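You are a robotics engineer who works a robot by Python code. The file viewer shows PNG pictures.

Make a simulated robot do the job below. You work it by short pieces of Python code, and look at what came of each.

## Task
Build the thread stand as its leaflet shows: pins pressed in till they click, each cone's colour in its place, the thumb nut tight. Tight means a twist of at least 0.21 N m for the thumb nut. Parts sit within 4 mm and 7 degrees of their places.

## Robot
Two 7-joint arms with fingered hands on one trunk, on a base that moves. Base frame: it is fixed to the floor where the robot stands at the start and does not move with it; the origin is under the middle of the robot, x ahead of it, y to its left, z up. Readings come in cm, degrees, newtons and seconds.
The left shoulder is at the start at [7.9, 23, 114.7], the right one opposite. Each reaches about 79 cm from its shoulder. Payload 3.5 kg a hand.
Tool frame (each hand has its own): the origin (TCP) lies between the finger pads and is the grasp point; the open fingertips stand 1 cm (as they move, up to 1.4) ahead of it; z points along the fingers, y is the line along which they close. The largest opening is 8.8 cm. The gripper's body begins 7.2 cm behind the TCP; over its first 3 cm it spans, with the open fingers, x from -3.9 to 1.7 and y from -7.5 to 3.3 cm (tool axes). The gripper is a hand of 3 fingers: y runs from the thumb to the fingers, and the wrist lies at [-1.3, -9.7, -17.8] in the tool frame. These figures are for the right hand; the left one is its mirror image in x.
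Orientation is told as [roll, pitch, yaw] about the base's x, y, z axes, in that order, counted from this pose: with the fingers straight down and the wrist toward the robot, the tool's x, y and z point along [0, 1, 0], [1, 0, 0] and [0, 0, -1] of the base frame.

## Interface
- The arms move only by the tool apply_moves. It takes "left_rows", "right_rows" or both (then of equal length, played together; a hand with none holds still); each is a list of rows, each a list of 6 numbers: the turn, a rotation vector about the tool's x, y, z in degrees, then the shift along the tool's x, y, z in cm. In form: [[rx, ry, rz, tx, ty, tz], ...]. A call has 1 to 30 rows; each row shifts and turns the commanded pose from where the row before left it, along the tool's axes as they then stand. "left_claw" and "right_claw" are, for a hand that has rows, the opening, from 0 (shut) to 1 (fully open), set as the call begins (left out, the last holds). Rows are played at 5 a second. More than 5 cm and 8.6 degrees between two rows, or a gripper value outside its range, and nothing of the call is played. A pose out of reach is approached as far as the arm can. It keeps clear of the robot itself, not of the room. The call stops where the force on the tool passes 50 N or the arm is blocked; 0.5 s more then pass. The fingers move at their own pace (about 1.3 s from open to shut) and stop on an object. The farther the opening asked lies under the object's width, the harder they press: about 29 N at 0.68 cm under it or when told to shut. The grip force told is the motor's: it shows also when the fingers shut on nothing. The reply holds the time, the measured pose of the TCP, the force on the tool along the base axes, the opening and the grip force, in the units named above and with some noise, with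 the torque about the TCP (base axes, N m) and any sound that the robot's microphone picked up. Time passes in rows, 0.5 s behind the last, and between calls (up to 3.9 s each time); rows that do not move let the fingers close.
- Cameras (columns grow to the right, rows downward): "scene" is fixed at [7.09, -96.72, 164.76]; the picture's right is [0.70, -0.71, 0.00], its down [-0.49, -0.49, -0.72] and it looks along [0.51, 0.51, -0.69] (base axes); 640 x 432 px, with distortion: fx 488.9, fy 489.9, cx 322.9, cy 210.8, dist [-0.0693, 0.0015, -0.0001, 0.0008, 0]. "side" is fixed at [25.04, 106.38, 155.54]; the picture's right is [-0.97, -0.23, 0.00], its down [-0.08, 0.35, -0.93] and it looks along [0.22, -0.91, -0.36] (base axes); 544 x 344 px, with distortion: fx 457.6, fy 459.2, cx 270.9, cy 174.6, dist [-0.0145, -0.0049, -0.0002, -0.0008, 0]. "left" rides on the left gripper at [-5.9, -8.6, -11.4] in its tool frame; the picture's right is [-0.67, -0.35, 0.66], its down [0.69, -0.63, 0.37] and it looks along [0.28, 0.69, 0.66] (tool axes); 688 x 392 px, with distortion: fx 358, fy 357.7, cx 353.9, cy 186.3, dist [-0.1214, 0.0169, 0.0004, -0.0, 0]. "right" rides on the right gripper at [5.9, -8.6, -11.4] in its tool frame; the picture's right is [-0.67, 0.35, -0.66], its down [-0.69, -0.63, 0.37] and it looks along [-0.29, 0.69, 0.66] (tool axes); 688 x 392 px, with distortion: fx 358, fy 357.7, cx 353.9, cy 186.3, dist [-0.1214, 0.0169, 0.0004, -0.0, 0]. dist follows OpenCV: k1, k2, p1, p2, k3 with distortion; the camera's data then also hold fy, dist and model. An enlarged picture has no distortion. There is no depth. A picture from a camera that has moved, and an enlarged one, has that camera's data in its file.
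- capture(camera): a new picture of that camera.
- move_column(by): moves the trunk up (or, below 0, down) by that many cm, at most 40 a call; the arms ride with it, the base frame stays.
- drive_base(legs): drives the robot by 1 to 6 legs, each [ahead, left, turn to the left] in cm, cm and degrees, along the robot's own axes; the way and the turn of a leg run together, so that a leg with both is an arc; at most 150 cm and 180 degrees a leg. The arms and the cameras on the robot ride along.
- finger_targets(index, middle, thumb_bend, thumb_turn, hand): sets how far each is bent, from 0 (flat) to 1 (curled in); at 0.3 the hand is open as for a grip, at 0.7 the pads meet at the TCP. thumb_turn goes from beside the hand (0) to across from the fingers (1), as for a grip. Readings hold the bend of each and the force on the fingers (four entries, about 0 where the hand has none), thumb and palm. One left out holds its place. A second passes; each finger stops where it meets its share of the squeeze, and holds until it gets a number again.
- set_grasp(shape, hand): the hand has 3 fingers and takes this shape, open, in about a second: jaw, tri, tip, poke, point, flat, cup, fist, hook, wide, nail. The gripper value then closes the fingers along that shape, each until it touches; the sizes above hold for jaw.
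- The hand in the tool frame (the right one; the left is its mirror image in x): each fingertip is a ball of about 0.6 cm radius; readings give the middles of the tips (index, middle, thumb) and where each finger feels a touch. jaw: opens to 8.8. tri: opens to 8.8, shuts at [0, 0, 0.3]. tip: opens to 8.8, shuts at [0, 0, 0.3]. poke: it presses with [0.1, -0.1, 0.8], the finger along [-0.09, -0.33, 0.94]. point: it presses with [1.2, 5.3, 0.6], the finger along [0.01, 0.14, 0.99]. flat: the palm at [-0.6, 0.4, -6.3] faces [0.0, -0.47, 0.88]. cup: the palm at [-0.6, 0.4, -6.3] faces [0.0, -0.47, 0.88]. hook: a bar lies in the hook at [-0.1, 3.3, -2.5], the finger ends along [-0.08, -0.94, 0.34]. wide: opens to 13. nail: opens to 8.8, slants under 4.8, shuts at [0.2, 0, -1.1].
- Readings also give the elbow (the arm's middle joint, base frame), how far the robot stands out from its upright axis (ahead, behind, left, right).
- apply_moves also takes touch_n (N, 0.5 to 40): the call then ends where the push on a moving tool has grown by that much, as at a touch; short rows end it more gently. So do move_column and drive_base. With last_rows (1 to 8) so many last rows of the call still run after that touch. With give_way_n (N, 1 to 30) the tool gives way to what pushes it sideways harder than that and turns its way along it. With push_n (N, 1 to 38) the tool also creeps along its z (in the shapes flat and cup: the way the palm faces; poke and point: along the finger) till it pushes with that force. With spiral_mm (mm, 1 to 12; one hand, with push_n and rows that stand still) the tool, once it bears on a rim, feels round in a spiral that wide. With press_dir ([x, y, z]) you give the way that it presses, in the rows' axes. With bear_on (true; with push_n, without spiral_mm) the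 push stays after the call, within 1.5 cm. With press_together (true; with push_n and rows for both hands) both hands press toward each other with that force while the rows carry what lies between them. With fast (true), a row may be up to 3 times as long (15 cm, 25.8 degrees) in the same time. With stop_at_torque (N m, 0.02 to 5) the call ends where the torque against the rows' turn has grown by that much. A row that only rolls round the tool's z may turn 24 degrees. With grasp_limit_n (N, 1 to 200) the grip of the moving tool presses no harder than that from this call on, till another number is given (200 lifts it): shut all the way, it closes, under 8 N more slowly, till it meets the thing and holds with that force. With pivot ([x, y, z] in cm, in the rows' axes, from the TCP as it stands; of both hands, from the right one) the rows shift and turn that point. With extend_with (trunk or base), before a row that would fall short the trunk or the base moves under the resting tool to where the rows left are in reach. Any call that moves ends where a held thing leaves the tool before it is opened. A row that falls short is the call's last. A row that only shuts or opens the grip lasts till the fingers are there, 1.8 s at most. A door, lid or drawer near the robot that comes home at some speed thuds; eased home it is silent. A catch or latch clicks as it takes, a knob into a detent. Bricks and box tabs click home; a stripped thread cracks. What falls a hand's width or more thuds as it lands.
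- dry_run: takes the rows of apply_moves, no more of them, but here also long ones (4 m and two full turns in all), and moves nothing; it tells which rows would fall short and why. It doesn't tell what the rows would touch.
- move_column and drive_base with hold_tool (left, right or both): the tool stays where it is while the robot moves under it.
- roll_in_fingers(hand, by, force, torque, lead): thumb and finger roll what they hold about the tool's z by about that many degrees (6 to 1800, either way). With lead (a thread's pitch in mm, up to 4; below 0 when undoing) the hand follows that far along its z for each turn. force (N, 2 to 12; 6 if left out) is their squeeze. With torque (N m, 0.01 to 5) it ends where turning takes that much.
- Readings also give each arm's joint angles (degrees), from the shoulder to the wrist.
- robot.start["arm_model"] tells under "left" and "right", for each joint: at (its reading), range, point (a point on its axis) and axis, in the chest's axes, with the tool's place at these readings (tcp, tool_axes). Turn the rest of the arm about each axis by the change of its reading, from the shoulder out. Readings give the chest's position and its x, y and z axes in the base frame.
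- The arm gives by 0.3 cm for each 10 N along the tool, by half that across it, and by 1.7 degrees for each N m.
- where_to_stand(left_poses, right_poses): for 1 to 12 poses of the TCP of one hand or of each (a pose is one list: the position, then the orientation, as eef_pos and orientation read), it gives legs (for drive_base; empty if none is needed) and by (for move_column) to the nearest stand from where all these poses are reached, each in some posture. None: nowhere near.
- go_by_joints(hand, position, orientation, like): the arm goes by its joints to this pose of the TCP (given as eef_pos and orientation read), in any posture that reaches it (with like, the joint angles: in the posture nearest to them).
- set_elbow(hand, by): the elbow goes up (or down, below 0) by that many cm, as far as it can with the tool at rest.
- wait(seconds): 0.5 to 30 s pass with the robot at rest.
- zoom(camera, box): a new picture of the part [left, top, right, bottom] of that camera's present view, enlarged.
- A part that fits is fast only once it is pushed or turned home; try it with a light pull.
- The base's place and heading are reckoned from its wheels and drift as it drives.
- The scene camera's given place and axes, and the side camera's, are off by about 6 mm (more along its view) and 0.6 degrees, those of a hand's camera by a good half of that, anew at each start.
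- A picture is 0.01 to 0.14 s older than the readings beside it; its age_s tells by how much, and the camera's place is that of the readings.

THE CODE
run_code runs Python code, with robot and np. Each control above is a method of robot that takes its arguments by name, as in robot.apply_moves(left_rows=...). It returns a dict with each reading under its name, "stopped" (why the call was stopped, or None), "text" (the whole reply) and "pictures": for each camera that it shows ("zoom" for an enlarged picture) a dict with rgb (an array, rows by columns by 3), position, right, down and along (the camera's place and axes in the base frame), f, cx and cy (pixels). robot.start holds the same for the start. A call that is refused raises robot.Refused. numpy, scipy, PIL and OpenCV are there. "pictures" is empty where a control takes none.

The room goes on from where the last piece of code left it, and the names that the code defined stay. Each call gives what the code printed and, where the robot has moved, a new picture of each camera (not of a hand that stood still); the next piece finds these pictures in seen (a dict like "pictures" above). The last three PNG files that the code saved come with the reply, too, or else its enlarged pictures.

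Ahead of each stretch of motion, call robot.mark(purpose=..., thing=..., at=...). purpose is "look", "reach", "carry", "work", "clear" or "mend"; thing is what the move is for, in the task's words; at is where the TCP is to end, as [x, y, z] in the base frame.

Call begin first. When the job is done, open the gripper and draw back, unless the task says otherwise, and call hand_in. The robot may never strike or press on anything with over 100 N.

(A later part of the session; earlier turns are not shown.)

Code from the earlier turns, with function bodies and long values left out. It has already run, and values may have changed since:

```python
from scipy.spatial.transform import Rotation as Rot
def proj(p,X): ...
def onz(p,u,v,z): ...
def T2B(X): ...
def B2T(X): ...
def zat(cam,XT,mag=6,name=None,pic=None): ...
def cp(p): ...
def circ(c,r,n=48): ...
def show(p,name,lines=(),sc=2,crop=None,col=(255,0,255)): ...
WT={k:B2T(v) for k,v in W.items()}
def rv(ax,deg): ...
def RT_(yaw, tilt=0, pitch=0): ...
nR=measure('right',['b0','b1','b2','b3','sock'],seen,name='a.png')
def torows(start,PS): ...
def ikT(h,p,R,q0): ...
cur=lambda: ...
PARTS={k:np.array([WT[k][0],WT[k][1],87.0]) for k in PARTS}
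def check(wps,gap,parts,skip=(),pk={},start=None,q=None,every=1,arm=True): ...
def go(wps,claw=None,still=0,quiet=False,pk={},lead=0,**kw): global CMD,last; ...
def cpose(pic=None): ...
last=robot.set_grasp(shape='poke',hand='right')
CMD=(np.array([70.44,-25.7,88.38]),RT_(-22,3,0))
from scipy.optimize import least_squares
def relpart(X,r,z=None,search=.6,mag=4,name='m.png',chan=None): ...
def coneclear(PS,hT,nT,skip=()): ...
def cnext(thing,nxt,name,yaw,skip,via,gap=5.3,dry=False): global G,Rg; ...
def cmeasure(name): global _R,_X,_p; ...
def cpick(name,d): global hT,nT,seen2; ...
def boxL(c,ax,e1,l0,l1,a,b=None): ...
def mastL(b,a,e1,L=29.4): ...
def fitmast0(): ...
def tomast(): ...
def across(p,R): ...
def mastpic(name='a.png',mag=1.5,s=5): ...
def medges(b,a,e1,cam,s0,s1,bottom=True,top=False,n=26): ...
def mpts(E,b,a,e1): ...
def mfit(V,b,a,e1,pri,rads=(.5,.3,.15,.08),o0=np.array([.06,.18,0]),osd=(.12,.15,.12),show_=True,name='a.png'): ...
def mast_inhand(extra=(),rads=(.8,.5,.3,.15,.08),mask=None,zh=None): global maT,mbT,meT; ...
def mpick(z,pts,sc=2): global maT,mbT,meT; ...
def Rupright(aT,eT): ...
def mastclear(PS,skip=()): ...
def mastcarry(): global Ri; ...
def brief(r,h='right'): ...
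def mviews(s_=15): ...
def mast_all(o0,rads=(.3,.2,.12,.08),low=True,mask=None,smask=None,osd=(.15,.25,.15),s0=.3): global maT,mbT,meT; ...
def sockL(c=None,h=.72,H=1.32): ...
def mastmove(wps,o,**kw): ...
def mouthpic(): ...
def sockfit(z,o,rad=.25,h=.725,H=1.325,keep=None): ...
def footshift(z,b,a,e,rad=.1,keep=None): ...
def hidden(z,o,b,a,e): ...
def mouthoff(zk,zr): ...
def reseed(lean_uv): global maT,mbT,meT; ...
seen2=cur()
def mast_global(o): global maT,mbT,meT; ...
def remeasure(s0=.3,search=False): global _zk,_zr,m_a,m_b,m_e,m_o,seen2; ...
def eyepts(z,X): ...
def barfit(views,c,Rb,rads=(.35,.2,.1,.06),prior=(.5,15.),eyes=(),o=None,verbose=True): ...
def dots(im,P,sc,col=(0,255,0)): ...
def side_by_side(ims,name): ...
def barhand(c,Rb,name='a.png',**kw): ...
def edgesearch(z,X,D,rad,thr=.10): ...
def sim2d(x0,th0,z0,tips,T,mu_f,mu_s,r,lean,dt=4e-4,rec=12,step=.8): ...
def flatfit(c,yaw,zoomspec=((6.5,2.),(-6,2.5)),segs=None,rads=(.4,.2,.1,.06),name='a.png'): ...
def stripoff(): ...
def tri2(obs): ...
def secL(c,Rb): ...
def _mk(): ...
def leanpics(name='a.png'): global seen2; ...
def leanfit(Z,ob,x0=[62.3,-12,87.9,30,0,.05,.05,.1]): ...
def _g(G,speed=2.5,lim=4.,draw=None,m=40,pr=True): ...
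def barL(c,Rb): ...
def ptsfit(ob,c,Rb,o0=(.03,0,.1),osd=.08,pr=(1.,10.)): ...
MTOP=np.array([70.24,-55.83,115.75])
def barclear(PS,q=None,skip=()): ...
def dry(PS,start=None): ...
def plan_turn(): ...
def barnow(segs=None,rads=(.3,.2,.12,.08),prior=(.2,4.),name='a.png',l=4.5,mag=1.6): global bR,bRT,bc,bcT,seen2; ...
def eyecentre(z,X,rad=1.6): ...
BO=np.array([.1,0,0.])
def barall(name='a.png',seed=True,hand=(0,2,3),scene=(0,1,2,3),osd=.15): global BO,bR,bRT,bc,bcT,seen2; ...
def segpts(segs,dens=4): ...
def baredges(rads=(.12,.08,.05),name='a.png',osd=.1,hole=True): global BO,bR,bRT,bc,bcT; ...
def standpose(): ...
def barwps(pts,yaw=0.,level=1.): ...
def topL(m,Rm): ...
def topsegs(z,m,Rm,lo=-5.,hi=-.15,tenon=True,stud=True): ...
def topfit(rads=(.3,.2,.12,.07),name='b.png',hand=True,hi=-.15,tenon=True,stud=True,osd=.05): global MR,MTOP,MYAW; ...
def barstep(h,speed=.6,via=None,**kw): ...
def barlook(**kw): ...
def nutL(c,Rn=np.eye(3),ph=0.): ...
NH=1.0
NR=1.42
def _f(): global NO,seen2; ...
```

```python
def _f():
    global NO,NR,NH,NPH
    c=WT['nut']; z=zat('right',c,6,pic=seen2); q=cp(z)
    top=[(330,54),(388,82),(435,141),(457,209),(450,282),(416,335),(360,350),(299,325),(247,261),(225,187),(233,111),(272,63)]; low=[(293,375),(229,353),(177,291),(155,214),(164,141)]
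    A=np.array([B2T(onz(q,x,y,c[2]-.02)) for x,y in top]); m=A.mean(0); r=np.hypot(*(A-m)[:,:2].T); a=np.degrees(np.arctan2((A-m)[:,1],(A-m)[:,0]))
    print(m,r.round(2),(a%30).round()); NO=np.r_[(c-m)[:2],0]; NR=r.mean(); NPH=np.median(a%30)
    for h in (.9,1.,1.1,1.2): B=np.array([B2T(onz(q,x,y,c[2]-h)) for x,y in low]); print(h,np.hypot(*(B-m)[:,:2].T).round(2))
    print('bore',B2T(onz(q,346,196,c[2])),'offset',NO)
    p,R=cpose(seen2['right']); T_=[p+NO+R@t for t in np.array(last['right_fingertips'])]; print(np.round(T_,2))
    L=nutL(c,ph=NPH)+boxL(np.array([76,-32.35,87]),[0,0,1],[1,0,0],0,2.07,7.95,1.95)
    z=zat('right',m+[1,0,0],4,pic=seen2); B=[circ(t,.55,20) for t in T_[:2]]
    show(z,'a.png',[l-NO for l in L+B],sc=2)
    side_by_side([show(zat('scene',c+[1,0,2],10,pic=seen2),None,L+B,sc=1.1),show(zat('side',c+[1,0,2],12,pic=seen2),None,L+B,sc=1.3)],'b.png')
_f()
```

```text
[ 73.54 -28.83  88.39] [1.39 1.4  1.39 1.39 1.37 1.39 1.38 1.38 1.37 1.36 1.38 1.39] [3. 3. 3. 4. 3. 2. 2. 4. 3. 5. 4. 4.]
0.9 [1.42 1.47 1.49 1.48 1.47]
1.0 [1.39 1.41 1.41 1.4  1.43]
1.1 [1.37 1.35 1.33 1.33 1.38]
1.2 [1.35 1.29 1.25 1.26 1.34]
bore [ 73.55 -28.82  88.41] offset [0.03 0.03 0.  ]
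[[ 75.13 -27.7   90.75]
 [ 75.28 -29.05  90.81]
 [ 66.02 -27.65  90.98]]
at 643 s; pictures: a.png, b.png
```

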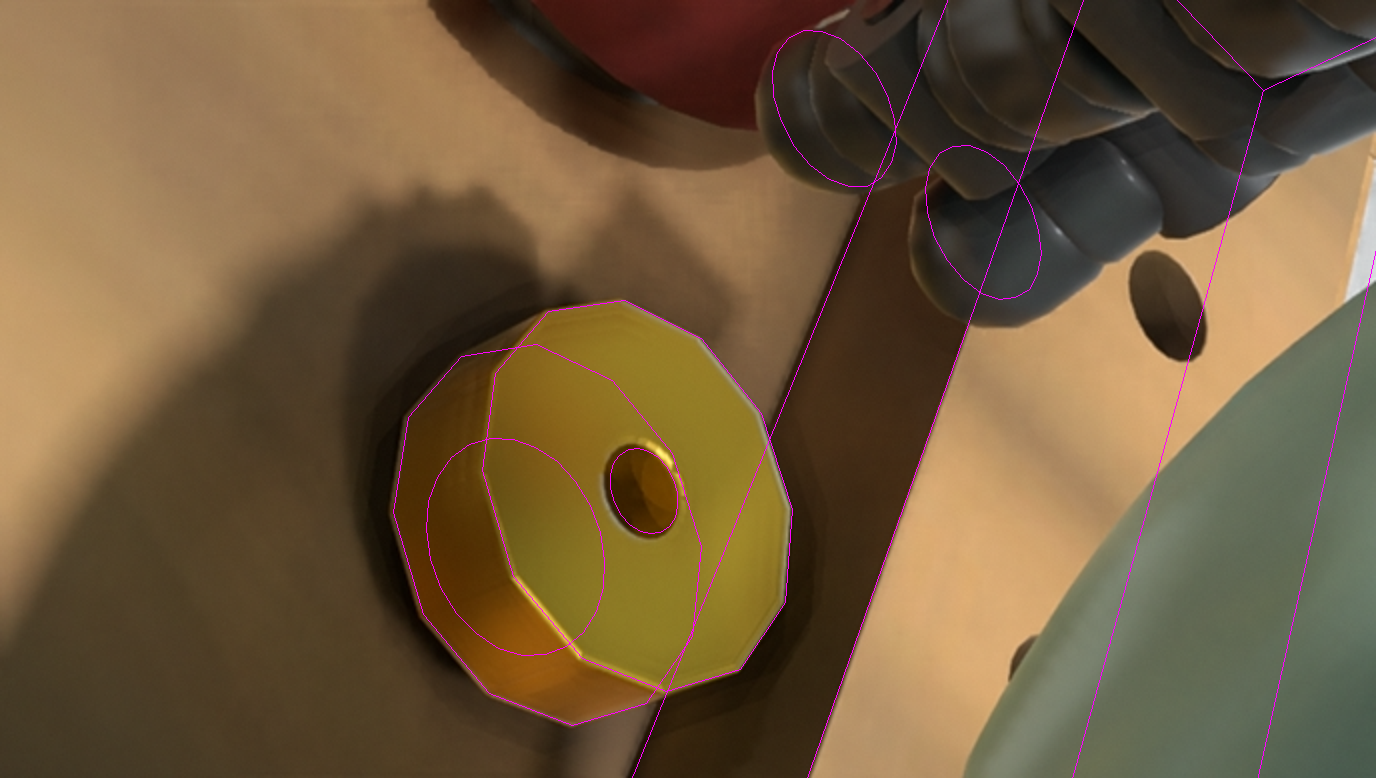

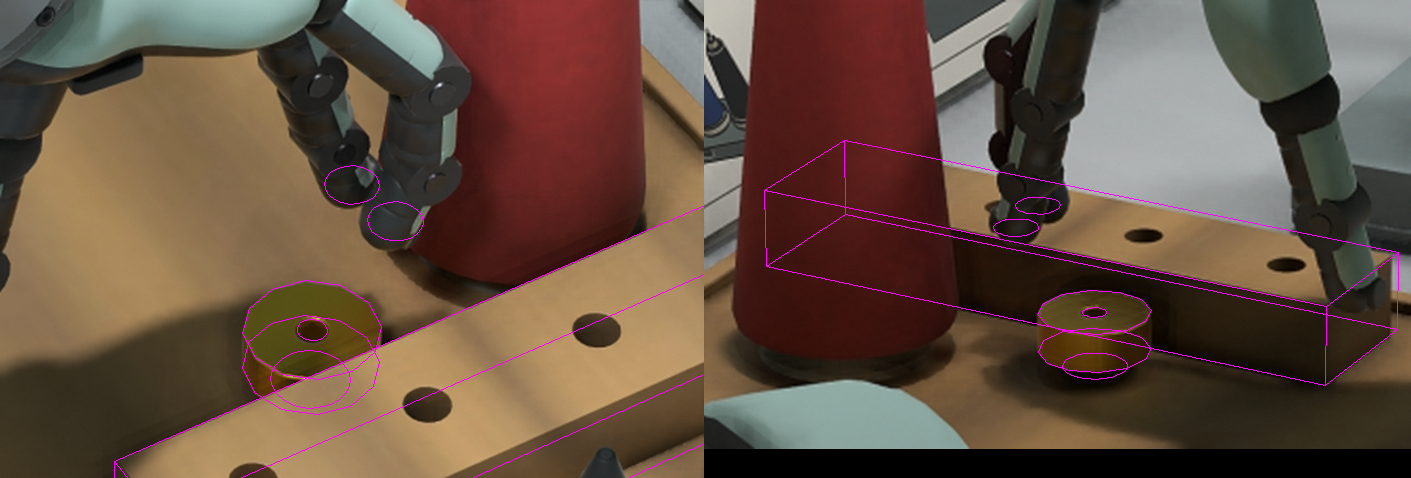

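```python
def _f():
    global seen2
    p=CMD[0]; go([(p+[.5,-.36,-.9],CMD[1],.7,.4),(p+[.5,-.36,-2.8],CMD[1],.5)],touch_n=1.5)
    seen2=cur(); c=WT['nut']; X,p,R=relpart(c,.34,mag=6,name='c.png'); o=c-X
    T_=[p+o+R@t for t in np.array(last['right_fingertips'])]; print(np.round(T_,2))
    L=nutL(c,ph=NPH); B=[circ(t,.55,20) for t in T_[:2]]
    side_by_side([show(zat('scene',c+[1,0,2],10,pic=seen2),None,L+B,sc=1.1),show(zat('side',c+[1,0,2],12,pic=seen2),None,L+B,sc=1.3)],'b.png')
_f()
```

```text
rows 6 miss [ 0.02  0.1  -0.04] [0.  0.1 0.3]
t 644.2 stop None | T [ 71.11 -28.32  88.46] ori [-0.   0.1 -3.7] F [-0.22  0.05 -0.2 ] M [-0.01  0.01  0.02] gap 8.08 grip 0.1
   tips [[0.47, 4.39, 0.41], [-0.87, 4.63, 0.35], [-0.06, -4.7, 0.19]] ff [0.1, 0.1, 0.1, 0.0, 0.0, 0.1] touch None
   q [40.4, 61.2, -45.9, 111.5, 58.3, -82.0, 85.6] meanF None
seen at [ 73.68 -28.96  88.41] in tool [-0.49  2.46  0.17] score 1.9 cpose [ 71.26 -28.32  88.59]
[[ 75.56 -27.97  88.17]
 [ 75.72 -29.32  88.23]
 [ 66.46 -27.92  88.4 ]]
at 644 s; pictures: scene, right, side, c.png, b.png
```

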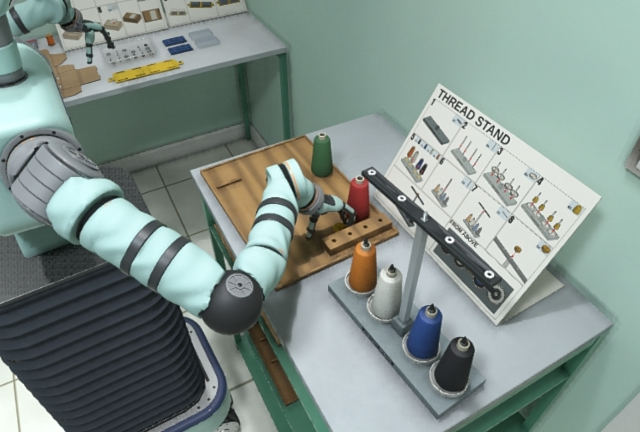

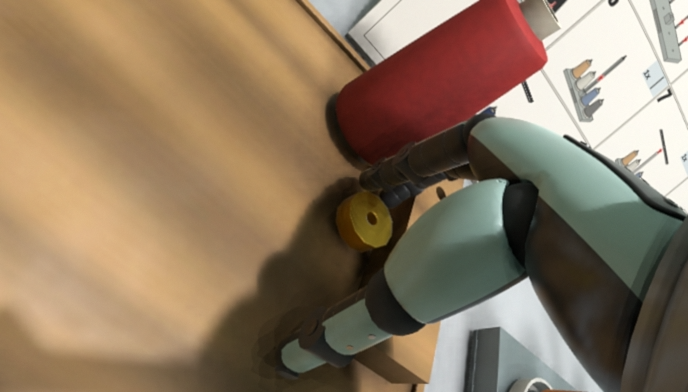

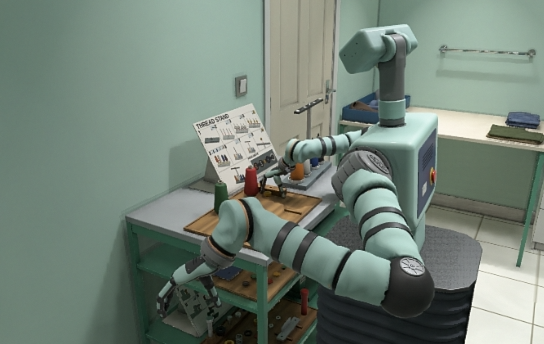

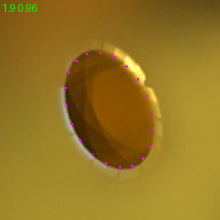

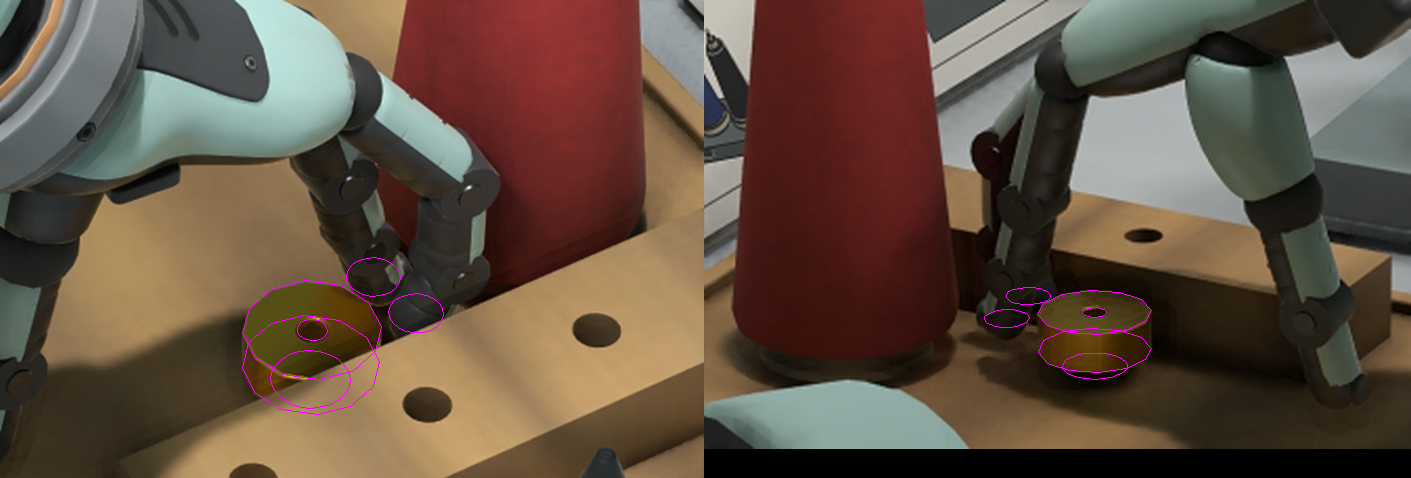

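```python
def _f():
    global seen2
    go([(CMD[0]+[0,0,-.2],CMD[1],.3)],claw=0,grasp_limit_n=7.,still=7)
    seen2=cur(); p,R=cpose(seen2['right']); c=p+[-.2,-.15,.1]
    side_by_side([show(zat('scene',c+[0,0,1],12,pic=seen2),None,sc=1.1),show(zat('side',c+[0,0,1],14,pic=seen2),None,sc=1.3)],'b.png'); show(zat('right',c,4,pic=seen2),'a.png',sc=2)
_f()
```

```text
rows 8 miss [ 0.03  0.27 -0.08] [0.  0.1 0.2]
t 646.2 stop None | T [ 71.12 -28.13  88.21] ori [-0.   0.1 -3.7] F [ 0.   0.  -0.2] M [ 0.01 -0.02 -0.02] gap 5.83 grip 0.0
   tips [[0.5, 4.76, 0.29], [-0.85, 3.92, 0.3], [-0.03, -2.57, 0.37]] ff [0.0, 0.0, 0.1, 0.0, 0.0, 0.0] touch None
   q [40.1, 61.1, -46.0, 111.5, 57.8, -81.8, 85.6] meanF [ 0.2  -0.02  0.06]
at 648 s; pictures: scene, right, side, b.png, a.png
```

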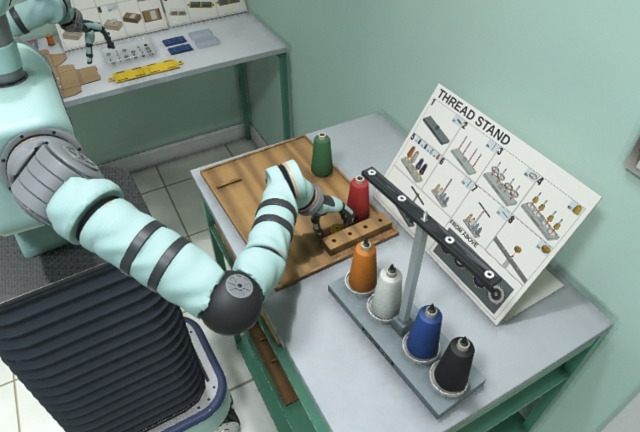

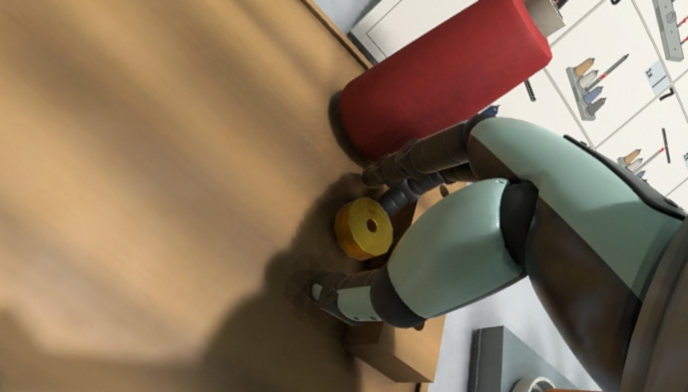

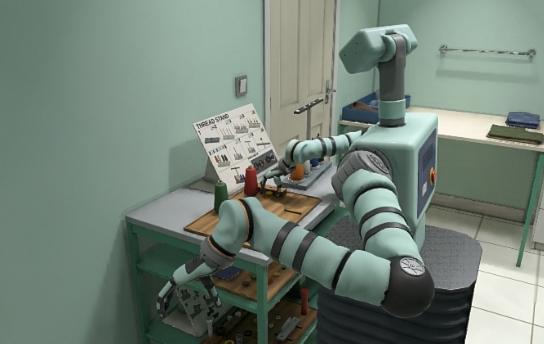

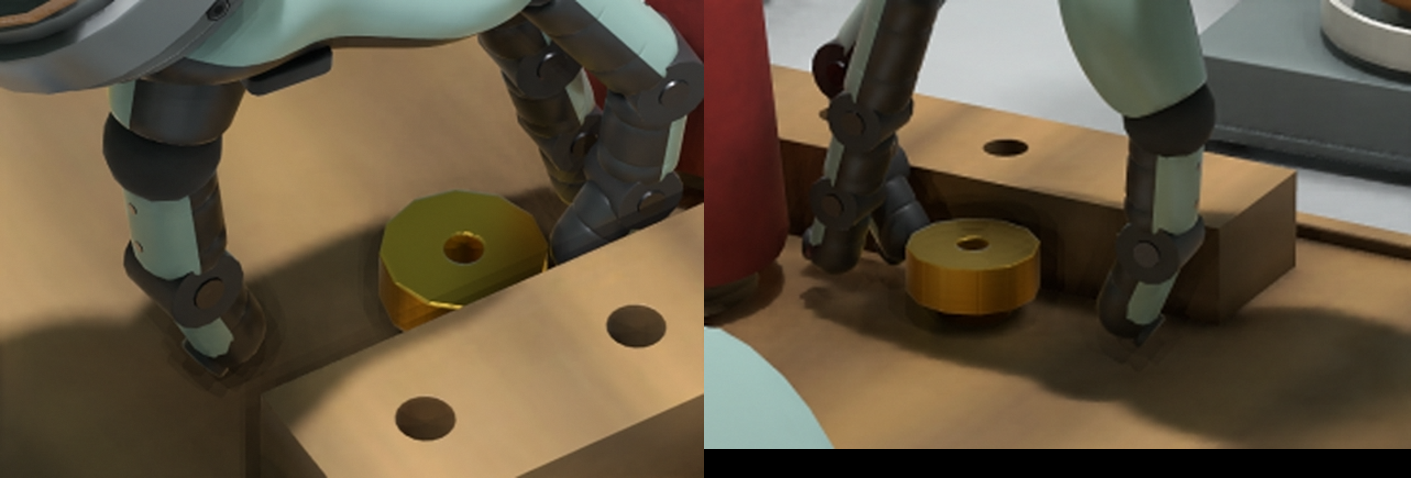

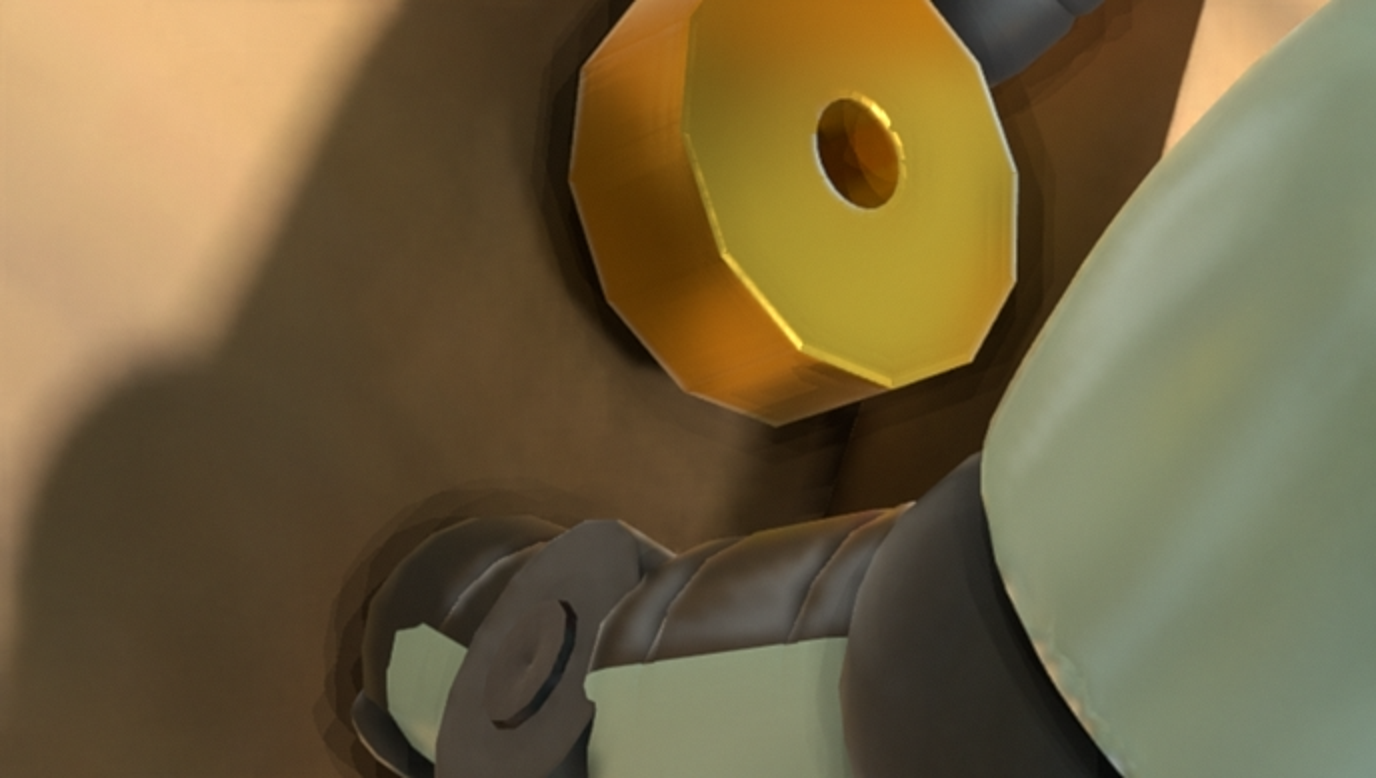

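```python
_r=robot.capture(camera='right'); print({k:v for k,v in _r.items() if k!='pictures' and ('right' in k or k in('clock','text'))})
def _f():
    X,p,R=relpart(WT['nut']+[-.4,0,0],.34,mag=6,name='c.png',search=.9)
    z=zat('side',np.array([72,-28.5,89.]),14,pic=seen2); show(z,'b.png',[circ(p+R@t+[0,0,-.1],.55,20) for t in np.array(last['right_fingertips'])],sc=2)
_f()
```

```text
{'text': 'taken'}
seen at [ 71.97 -28.67  88.41] in tool [-0.29  0.86 -0.23] score 1.9 cpose [ 71.13 -28.33  88.19]
at 650 s; pictures: c.png, b.png
```

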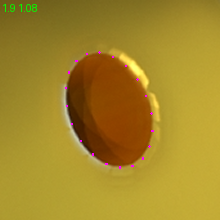

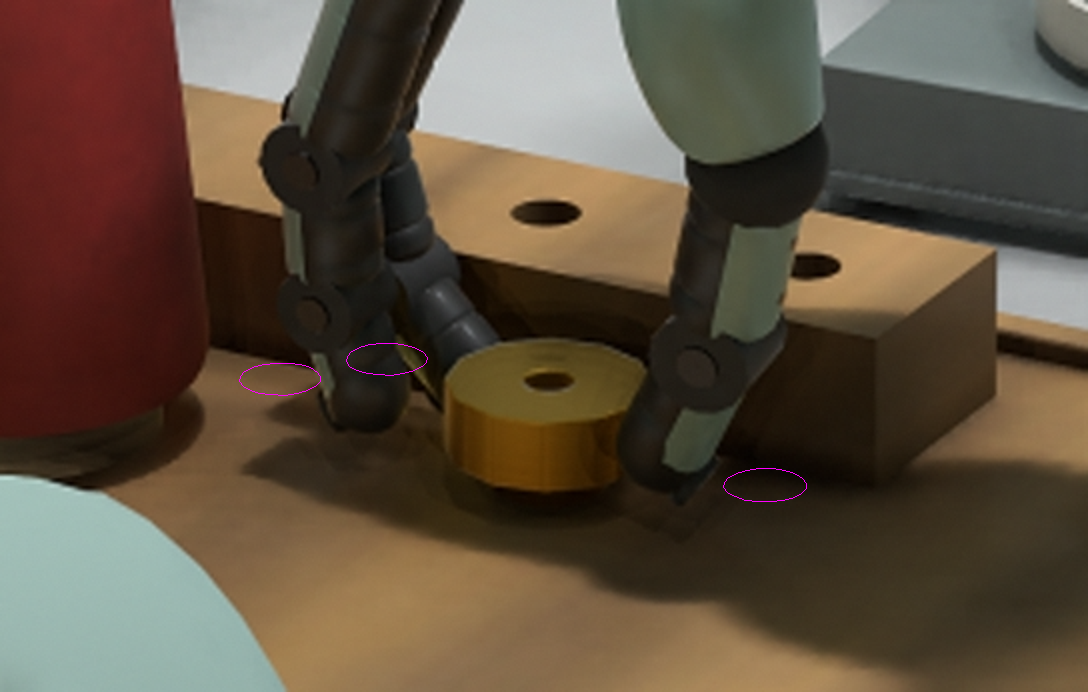

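```python
def nutpics():
    global seen2
    seen2=cur(); p,R=cpose(seen2['right']); c=p+R@[-.2,0,-.1]
    Z=[zat('right',c,4,pic=seen2),zat('scene',c+[0,0,.5],12,pic=seen2),zat('side',c+[0,0,.5],14,pic=seen2)]
    side_by_side([show(Z[1],None,sc=1.1),show(Z[2],None,sc=1.3)],'b.png'); show(Z[0],'a.png',sc=2); return Z
last=robot.apply_moves(right_rows=[[0.]*6]*3); brief(last); _Z=nutpics()
```

```text
t 650.8 stop None | T [ 71.11 -28.13  88.19] ori [-0.   0.1 -3.7] F [ 0.28 -0.65 -0.1 ] M [-0.02 -0.01  0.02] gap 2.37 grip 4.6
   tips [[0.52, 2.26, 0.22], [-0.95, 2.58, 0.34], [-0.03, -0.95, 0.17]] ff [1.4, 0.9, 0.0, 0.1, 2.4, 0.0] touch [[0.23, 1.92, 0.38], [-0.82, 2.09, 0.3], [-0.16, -0.46, 0.2]]
   q [40.1, 61.0, -46.0, 111.5, 57.8, -81.8, 85.6] meanF [ 0.32 -0.06 -0.21]
at 651 s; pictures: scene, right, side, b.png, a.png
```

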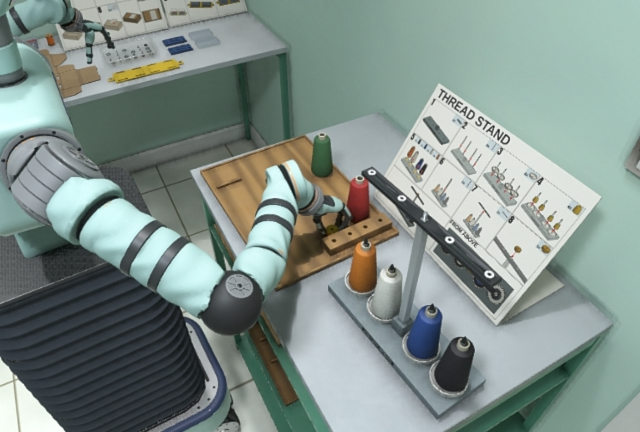

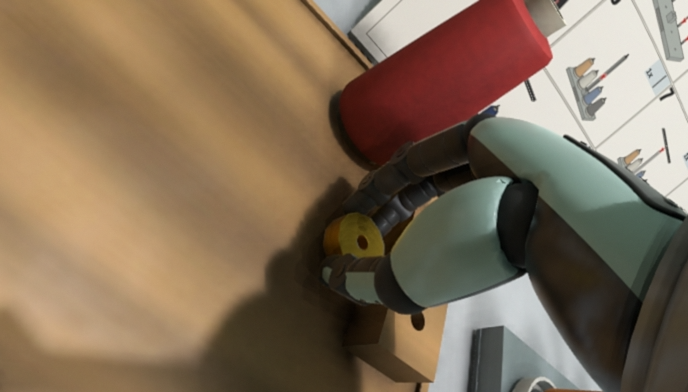

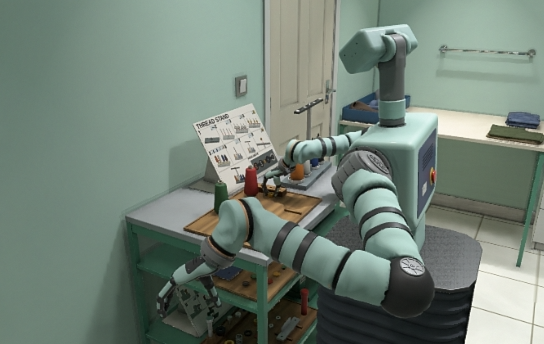

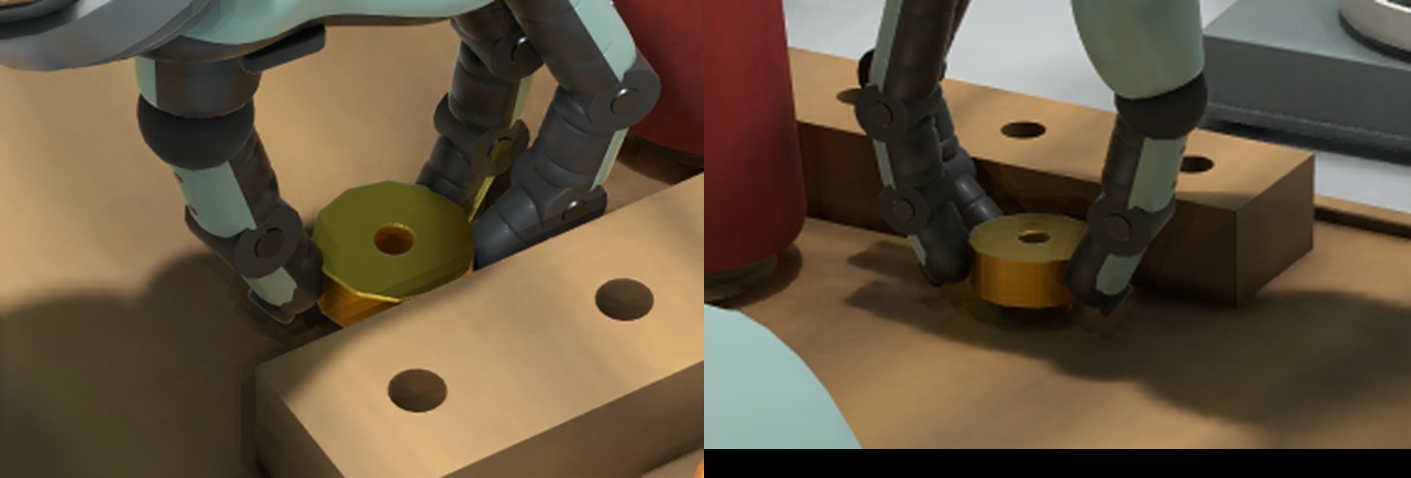

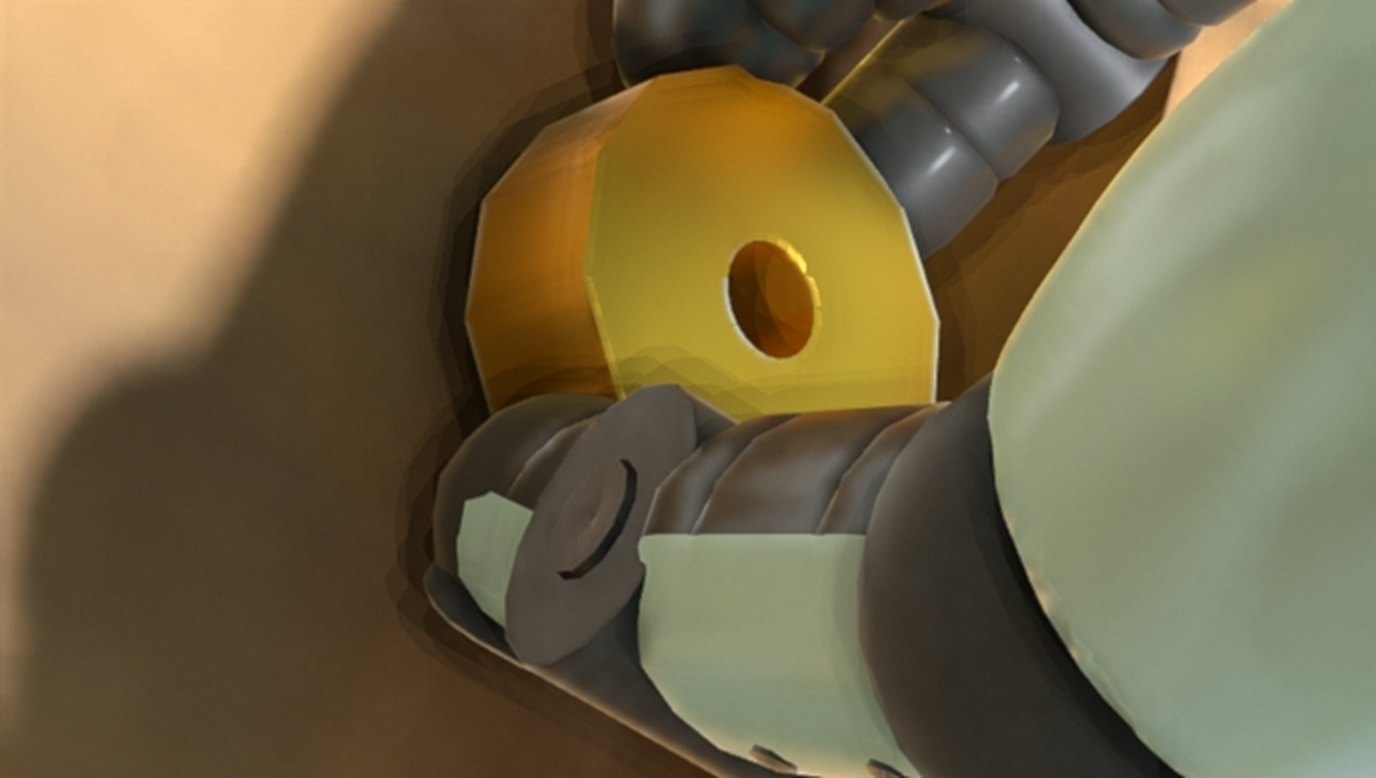

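```python
robot.mark(purpose='carry',thing='thumb nut',at=list(map(float,T2B(MTOP+[0,0,3.5]))))
go([(CMD[0]+[-.3,.2,3.],CMD[1],1.)],claw=0,grasp_limit_n=8.5,lead=3)
_Z=nutpics()
```

```text
rows 7 miss [ 0.    0.07 -0.17] [0.  0.  0.1]
t 652.6 stop None | T [ 70.8  -28.06  91.1 ] ori [-0.   0.1 -3.7] F [-0.33 -0.3  -0.2 ] M [0.01 0.01 0.04] gap 2.28 grip 5.7
   tips [[0.46, 2.19, 0.3], [-1.0, 2.38, 0.3], [0.04, -0.94, 0.16]] ff [3.1, 1.6, 0.0, 0.0, 4.6, 0.0] touch [[0.34, 1.89, 0.35], [-0.84, 2.04, 0.3], [-0.1, -0.47, 0.14]]
   q [42.3, 63.2, -44.5, 114.6, 62.9, -85.8, 87.3] meanF None
at 653 s; pictures: scene, right, side, b.png, a.png
```

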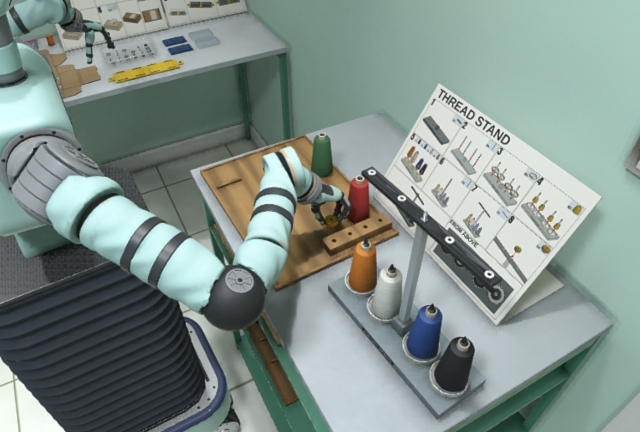

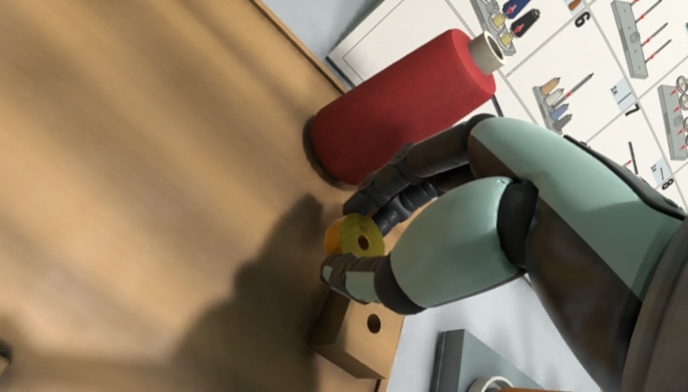

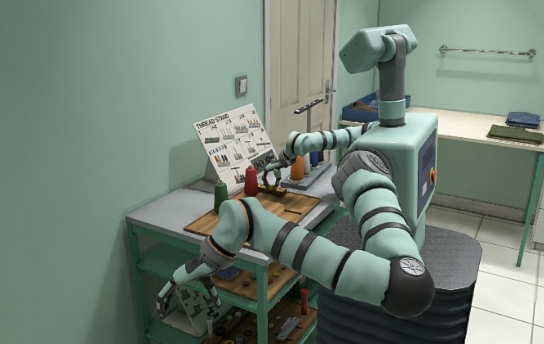

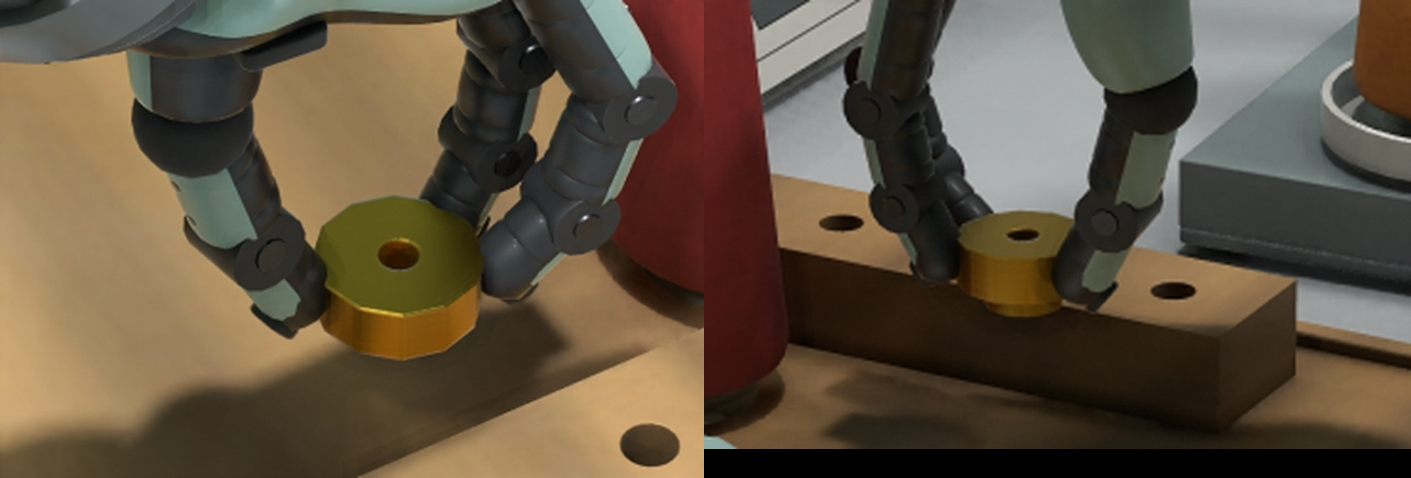

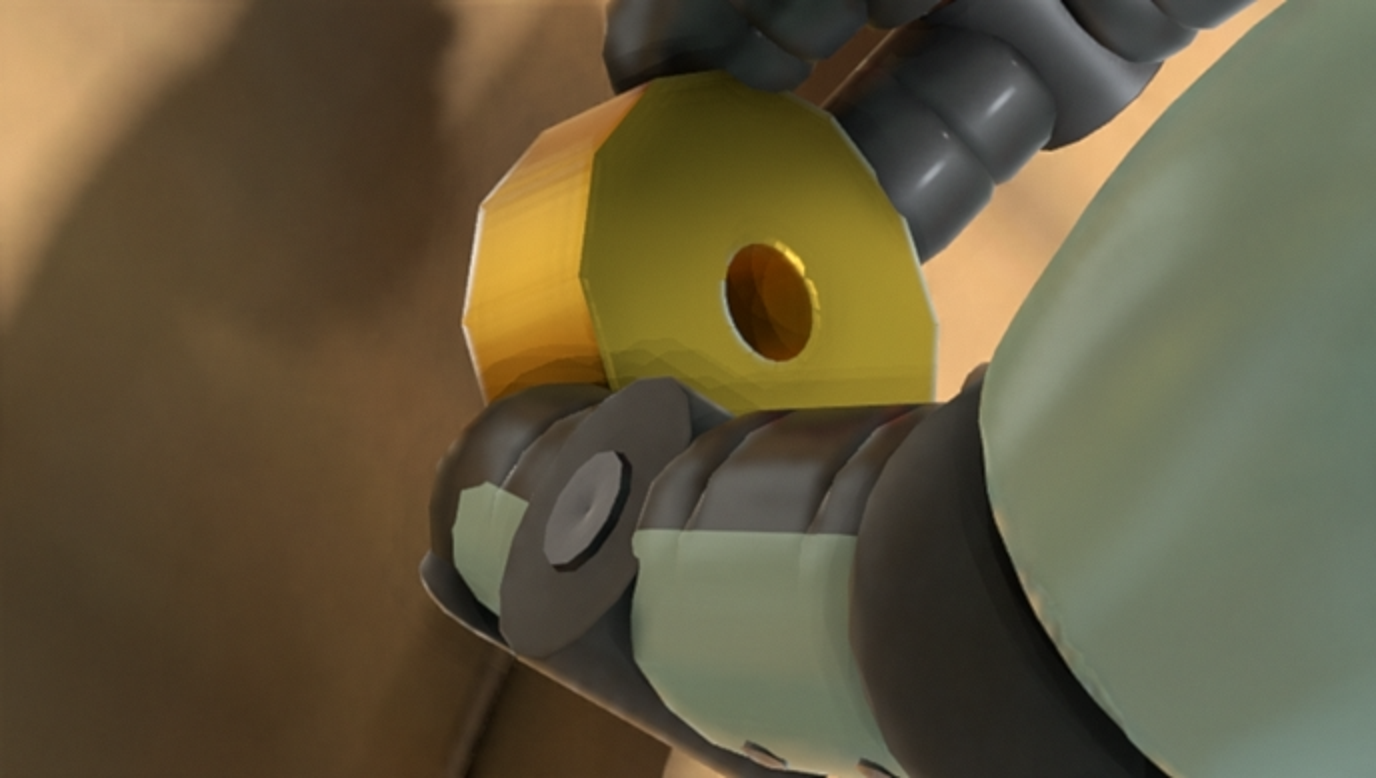

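```python
def nutpts(e):
    """outline points in the nut's frame for an eye at e (nut frame)"""
    V=lambda k,h:np.array([NR*np.cos(np.radians(30*k)),NR*np.sin(np.radians(30*k)),h]); X=[];D=[]
    for k in range(12):
        n=np.array([np.cos(np.radians(30*k+15)),np.sin(np.radians(30*k+15)),0]); face=(e-n*NR)@n>0
        for h in ((0.,-NH) if face else (-.01,)):
            for t in (.25,.5,.75): X.append(V(k,h)*(1-t)+V(k+1,h)*t); d=V(k+1,h)-V(k,h); D.append(d/np.linalg.norm(d))
    for a in np.radians(np.arange(0,360,20)): X.append([.335*np.cos(a),.335*np.sin(a),0]); D.append([-np.sin(a),np.cos(a),0])
    return np.array(X),np.array(D)
def nutfit(cams=('right','scene'),rads=(.2,.12,.08,.05),name='a.png',osd=.1,held=True,phase=True,tsd=4.):
    global nc,nR,ncT,nRT,BO
    p,R=cpose(seen2['right']); c,Rn=(p+R@ncT,R@nRT) if held else (nc,nR); o=BO.copy(); c0=c.copy(); R0_=Rn.copy()
    Z=[zat(k,c+(k!='right')*o-[0,0,.4],{'right':4.5,'scene':12,'side':20}[k],pic=seen2) for k in cams]
    def obs(c,Rn,o,rad):
        ob=[]
        for z in Z:
            h=z['cam']=='right'; cc=c+(not h)*o; X,D=nutpts(Rn.T@(B2T(cp(z)['position'])-cc)); U,N,sc,ok=edgesearch(z,cc+X@Rn.T,D@Rn.T,rad); ob.append((cp(z),h,X[ok],U[ok],N[ok],sc[ok],{'right':.012,'scene':.02,'side':.04}[z['cam']]))
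        return ob
    def solve(c,Rn,o,rads):
        for rad in rads:
            ob=obs(c,Rn,o,rad); un=lambda x:(c+x[:3],Rot.from_rotvec(np.radians(x[3:6])).as_matrix()@Rn,x[6:9])
            def f(x):
                cc,RR,oo=un(x); return np.r_[np.concatenate([((proj(q,T2B(cc+X@RR.T+(not h)*oo))-U)*N).sum(1)/sc/sg for q,h,X,U,N,sc,sg in ob if len(X)]),(oo-BO)/osd,(cc-c0)/.3,np.degrees(np.cross(RR[:,2],R0_[:,2]))/tsd]
            s=least_squares(f,np.r_[np.zeros(6),o],loss='cauchy'); c,Rn,o=un(s.x)
        return (np.abs(s.fun)<1.).sum(),c,Rn,o,ob
    sols=[solve(c,Rn@rv([0,0,1],a),o,rads) for a in ((0,10,20) if phase else (0,))]; n,c,Rn,o,ob=max(sols,key=lambda s:s[0])
    if name:
        w=300; side_by_side([dots(show(z,None,nutL(c+(not b[1])*o,Rn),sc=1.2,crop=(z['rgb'].shape[1]//2-200,0,z['rgb'].shape[1]//2+200,z['rgb'].shape[0])),b[3]-[z['rgb'].shape[1]//2-200,0],1.2) for z,b in zip(Z,ob)],name)
    nc,nR,BO=c,Rn,o; ncT,nRT=R.T@(c-p),R.T@Rn; print('nut in tool',ncT,'| fixed cams',c+o,'lean deg',np.degrees(Rn[:2,2]).round(1),'offset',o,'inliers',n)
ncT=np.array([-.4,.78,-.2]); nRT=np.diag([1.,-1,-1]); BO=np.array([0.,0,0])
nutfit(cams=('right','scene','side'),rads=(.3,.2,.12,.08,.05))
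def _f():
    global MTOP
    topfit(rads=(.3,.2,.12,.07),hand=False,hi=-2.,tenon=False,stud=True)
_f()
```

```text
nut in tool [-0.34  0.66 -0.26] | fixed cams [ 71.6  -28.44  91.42] lean deg [ 0.5 -0.9] offset [ 0.15 -0.06 -0.17] inliers 179
mast top [ 69.6  -56.54 115.75] yaw -1.0 offset [ 0.15 -0.06 -0.17] res 0.19
hole (underside) - mast axis: fixed [ 0.08 -0.25]  hand [ 0.08 -0.25]  over the shoulder -0.09
at 653 s; pictures: a.png, b.png
```

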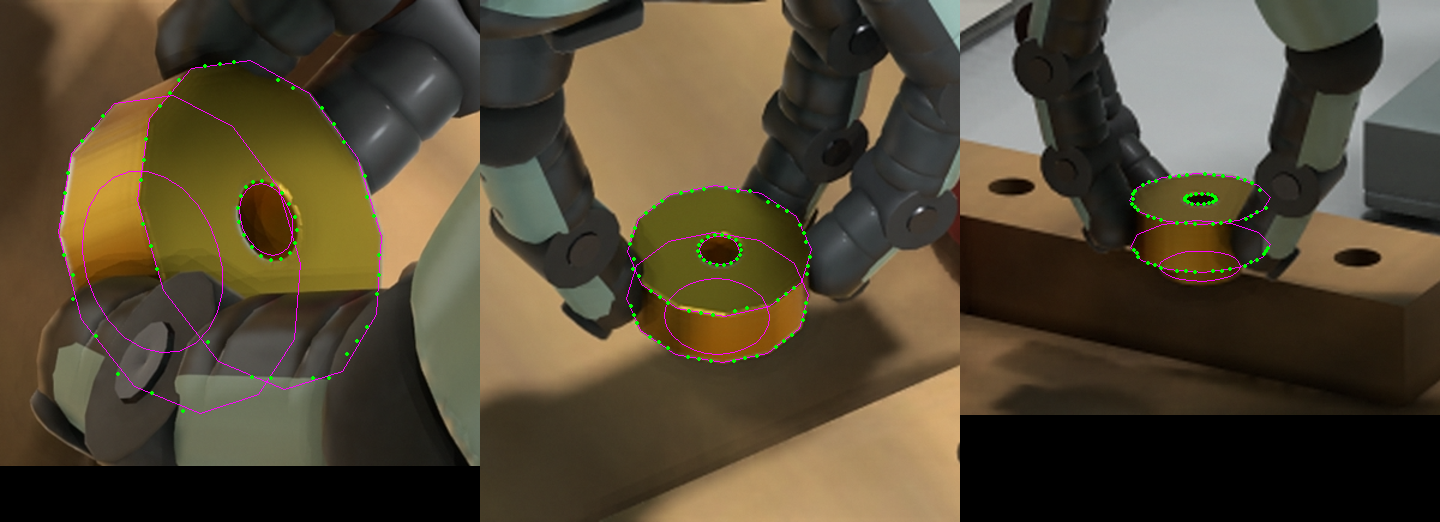

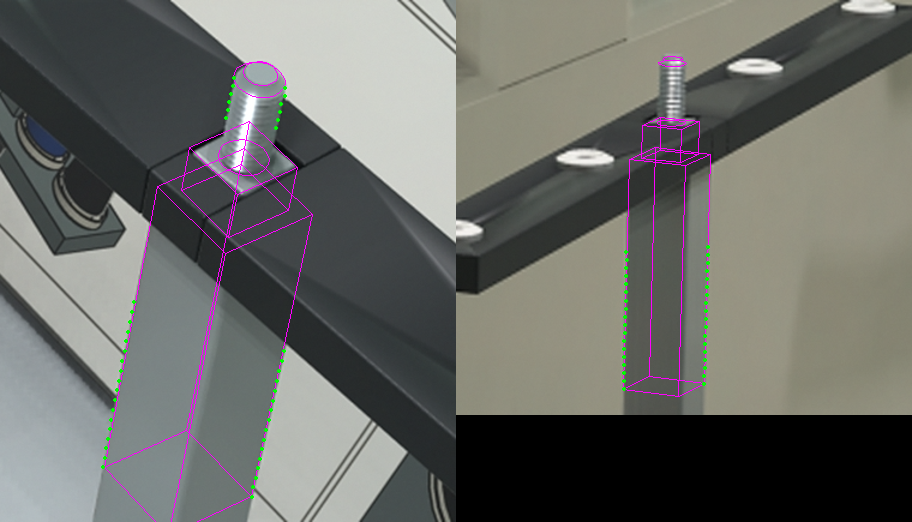

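```python
def nutwps(pts,yaw=None):
    """pts: (place of the middle of the nut's top face in the fixed cameras' frame, speed, blend); the nut ends plumb"""
    p,R=cpose(seen2['right']); w=np.cross(nR[:,2],[0,0,1.]); dR=Rot.from_rotvec(w).as_matrix()
    if yaw: dR=rv([0,0,1],yaw)@dR
    return [(CMD[0]+(np.array(x[0])-BO-dR@R@ncT-p),dR@CMD[1])+tuple(x[1:]) for x in pts]
def _f():
    m=MTOP; PA={k:v for k,v in PARTS.items() if k!='nut'}
    W=nutwps([([69.5,-28.5,100.],2.5,4.),([69.5,-31,122.],None,6.),([69.6,-43,125.],None,5.),([m[0],m[1]+.8,124.],2.5,2.),([m[0],m[1],120.5],1.3)],yaw=3.7); pk=dict(vmax=3.6,wmax=5.,acc=.7)
    PS,q=check(W,2.6,PA,start=CMD,pk=pk); r=dry(PS)
    pe,Re=PS[-1]; pv=pe+Re@ncT
    for sg in (1,-1):
        arc=[(pv-rv([0,0,1],sg*a)@Re@ncT-[0,0,1.5],rv([0,0,1],sg*a)@Re) for a in range(15,181,15)]
        print(sg,robot.dry_run(right_rows=torows(CMD,PS[3::4]+[PS[-1]]+arc))['text'].split('\n')[0][:500],len(PS[3::4])+1)
    return W,pk
W_nut,pk_nut=_f()
```

```text
24 rows: 2.0block 3.2red 3.8red 4.9red 6.1red 8.1red 10.3bar 10.7bar 11.2bar 11.0bar 10.5bar 9.3bar 7.7bar 6.5bar 6.5bar 6.6bar 6.5bar 6.3bar 5.5mast 4.8mast 4.1mast 3.0mast 1.9mast 1.3mast
   arm (np.float64(10.0), 'bar', 2) q end [ 50. 100. -23.  80. 123. -89.  27.] elbow [ 33. -55. 127.] err 0.00
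every row is in reach
right fingertips at the last pose, as now bent (base frame): [[54.0, -72.3, 120.1], [53.8, -73.8, 120.1], [50.9, -72.0, 120.1]]
1 right hand would fall short: row 13, 14, 15, 16, 17, 18, 19 (row 13: joint 5, 6 at its end (1 is at the shoulder); short by 0.4 cm and 17.0 degrees; no clear posture reaches the last pose from here; it does with the base 10.0 cm ahead and 0.0 to the left; it does with the tool turned by [-26.0, -15.0, 0.0] degrees about the base axes; with extend_with the robot looks for a place from which the rows are in reach) 7
-1 right hand would fall short: row 17, 18, 19 (row 17: joint 5, 7 at its end (1 is at the shoulder); short by 0.2 cm and 15.0 degrees; no clear posture reaches the last pose from here; it does with the base 10.0 cm ahead and 0.0 to the left; it does with the tool turned by [-26.0, -15.0, 0.0] degrees about the base axes; with extend_with the robot looks for a place from which the rows are in reach) 7
at 653 s; pictures: scene, side
```

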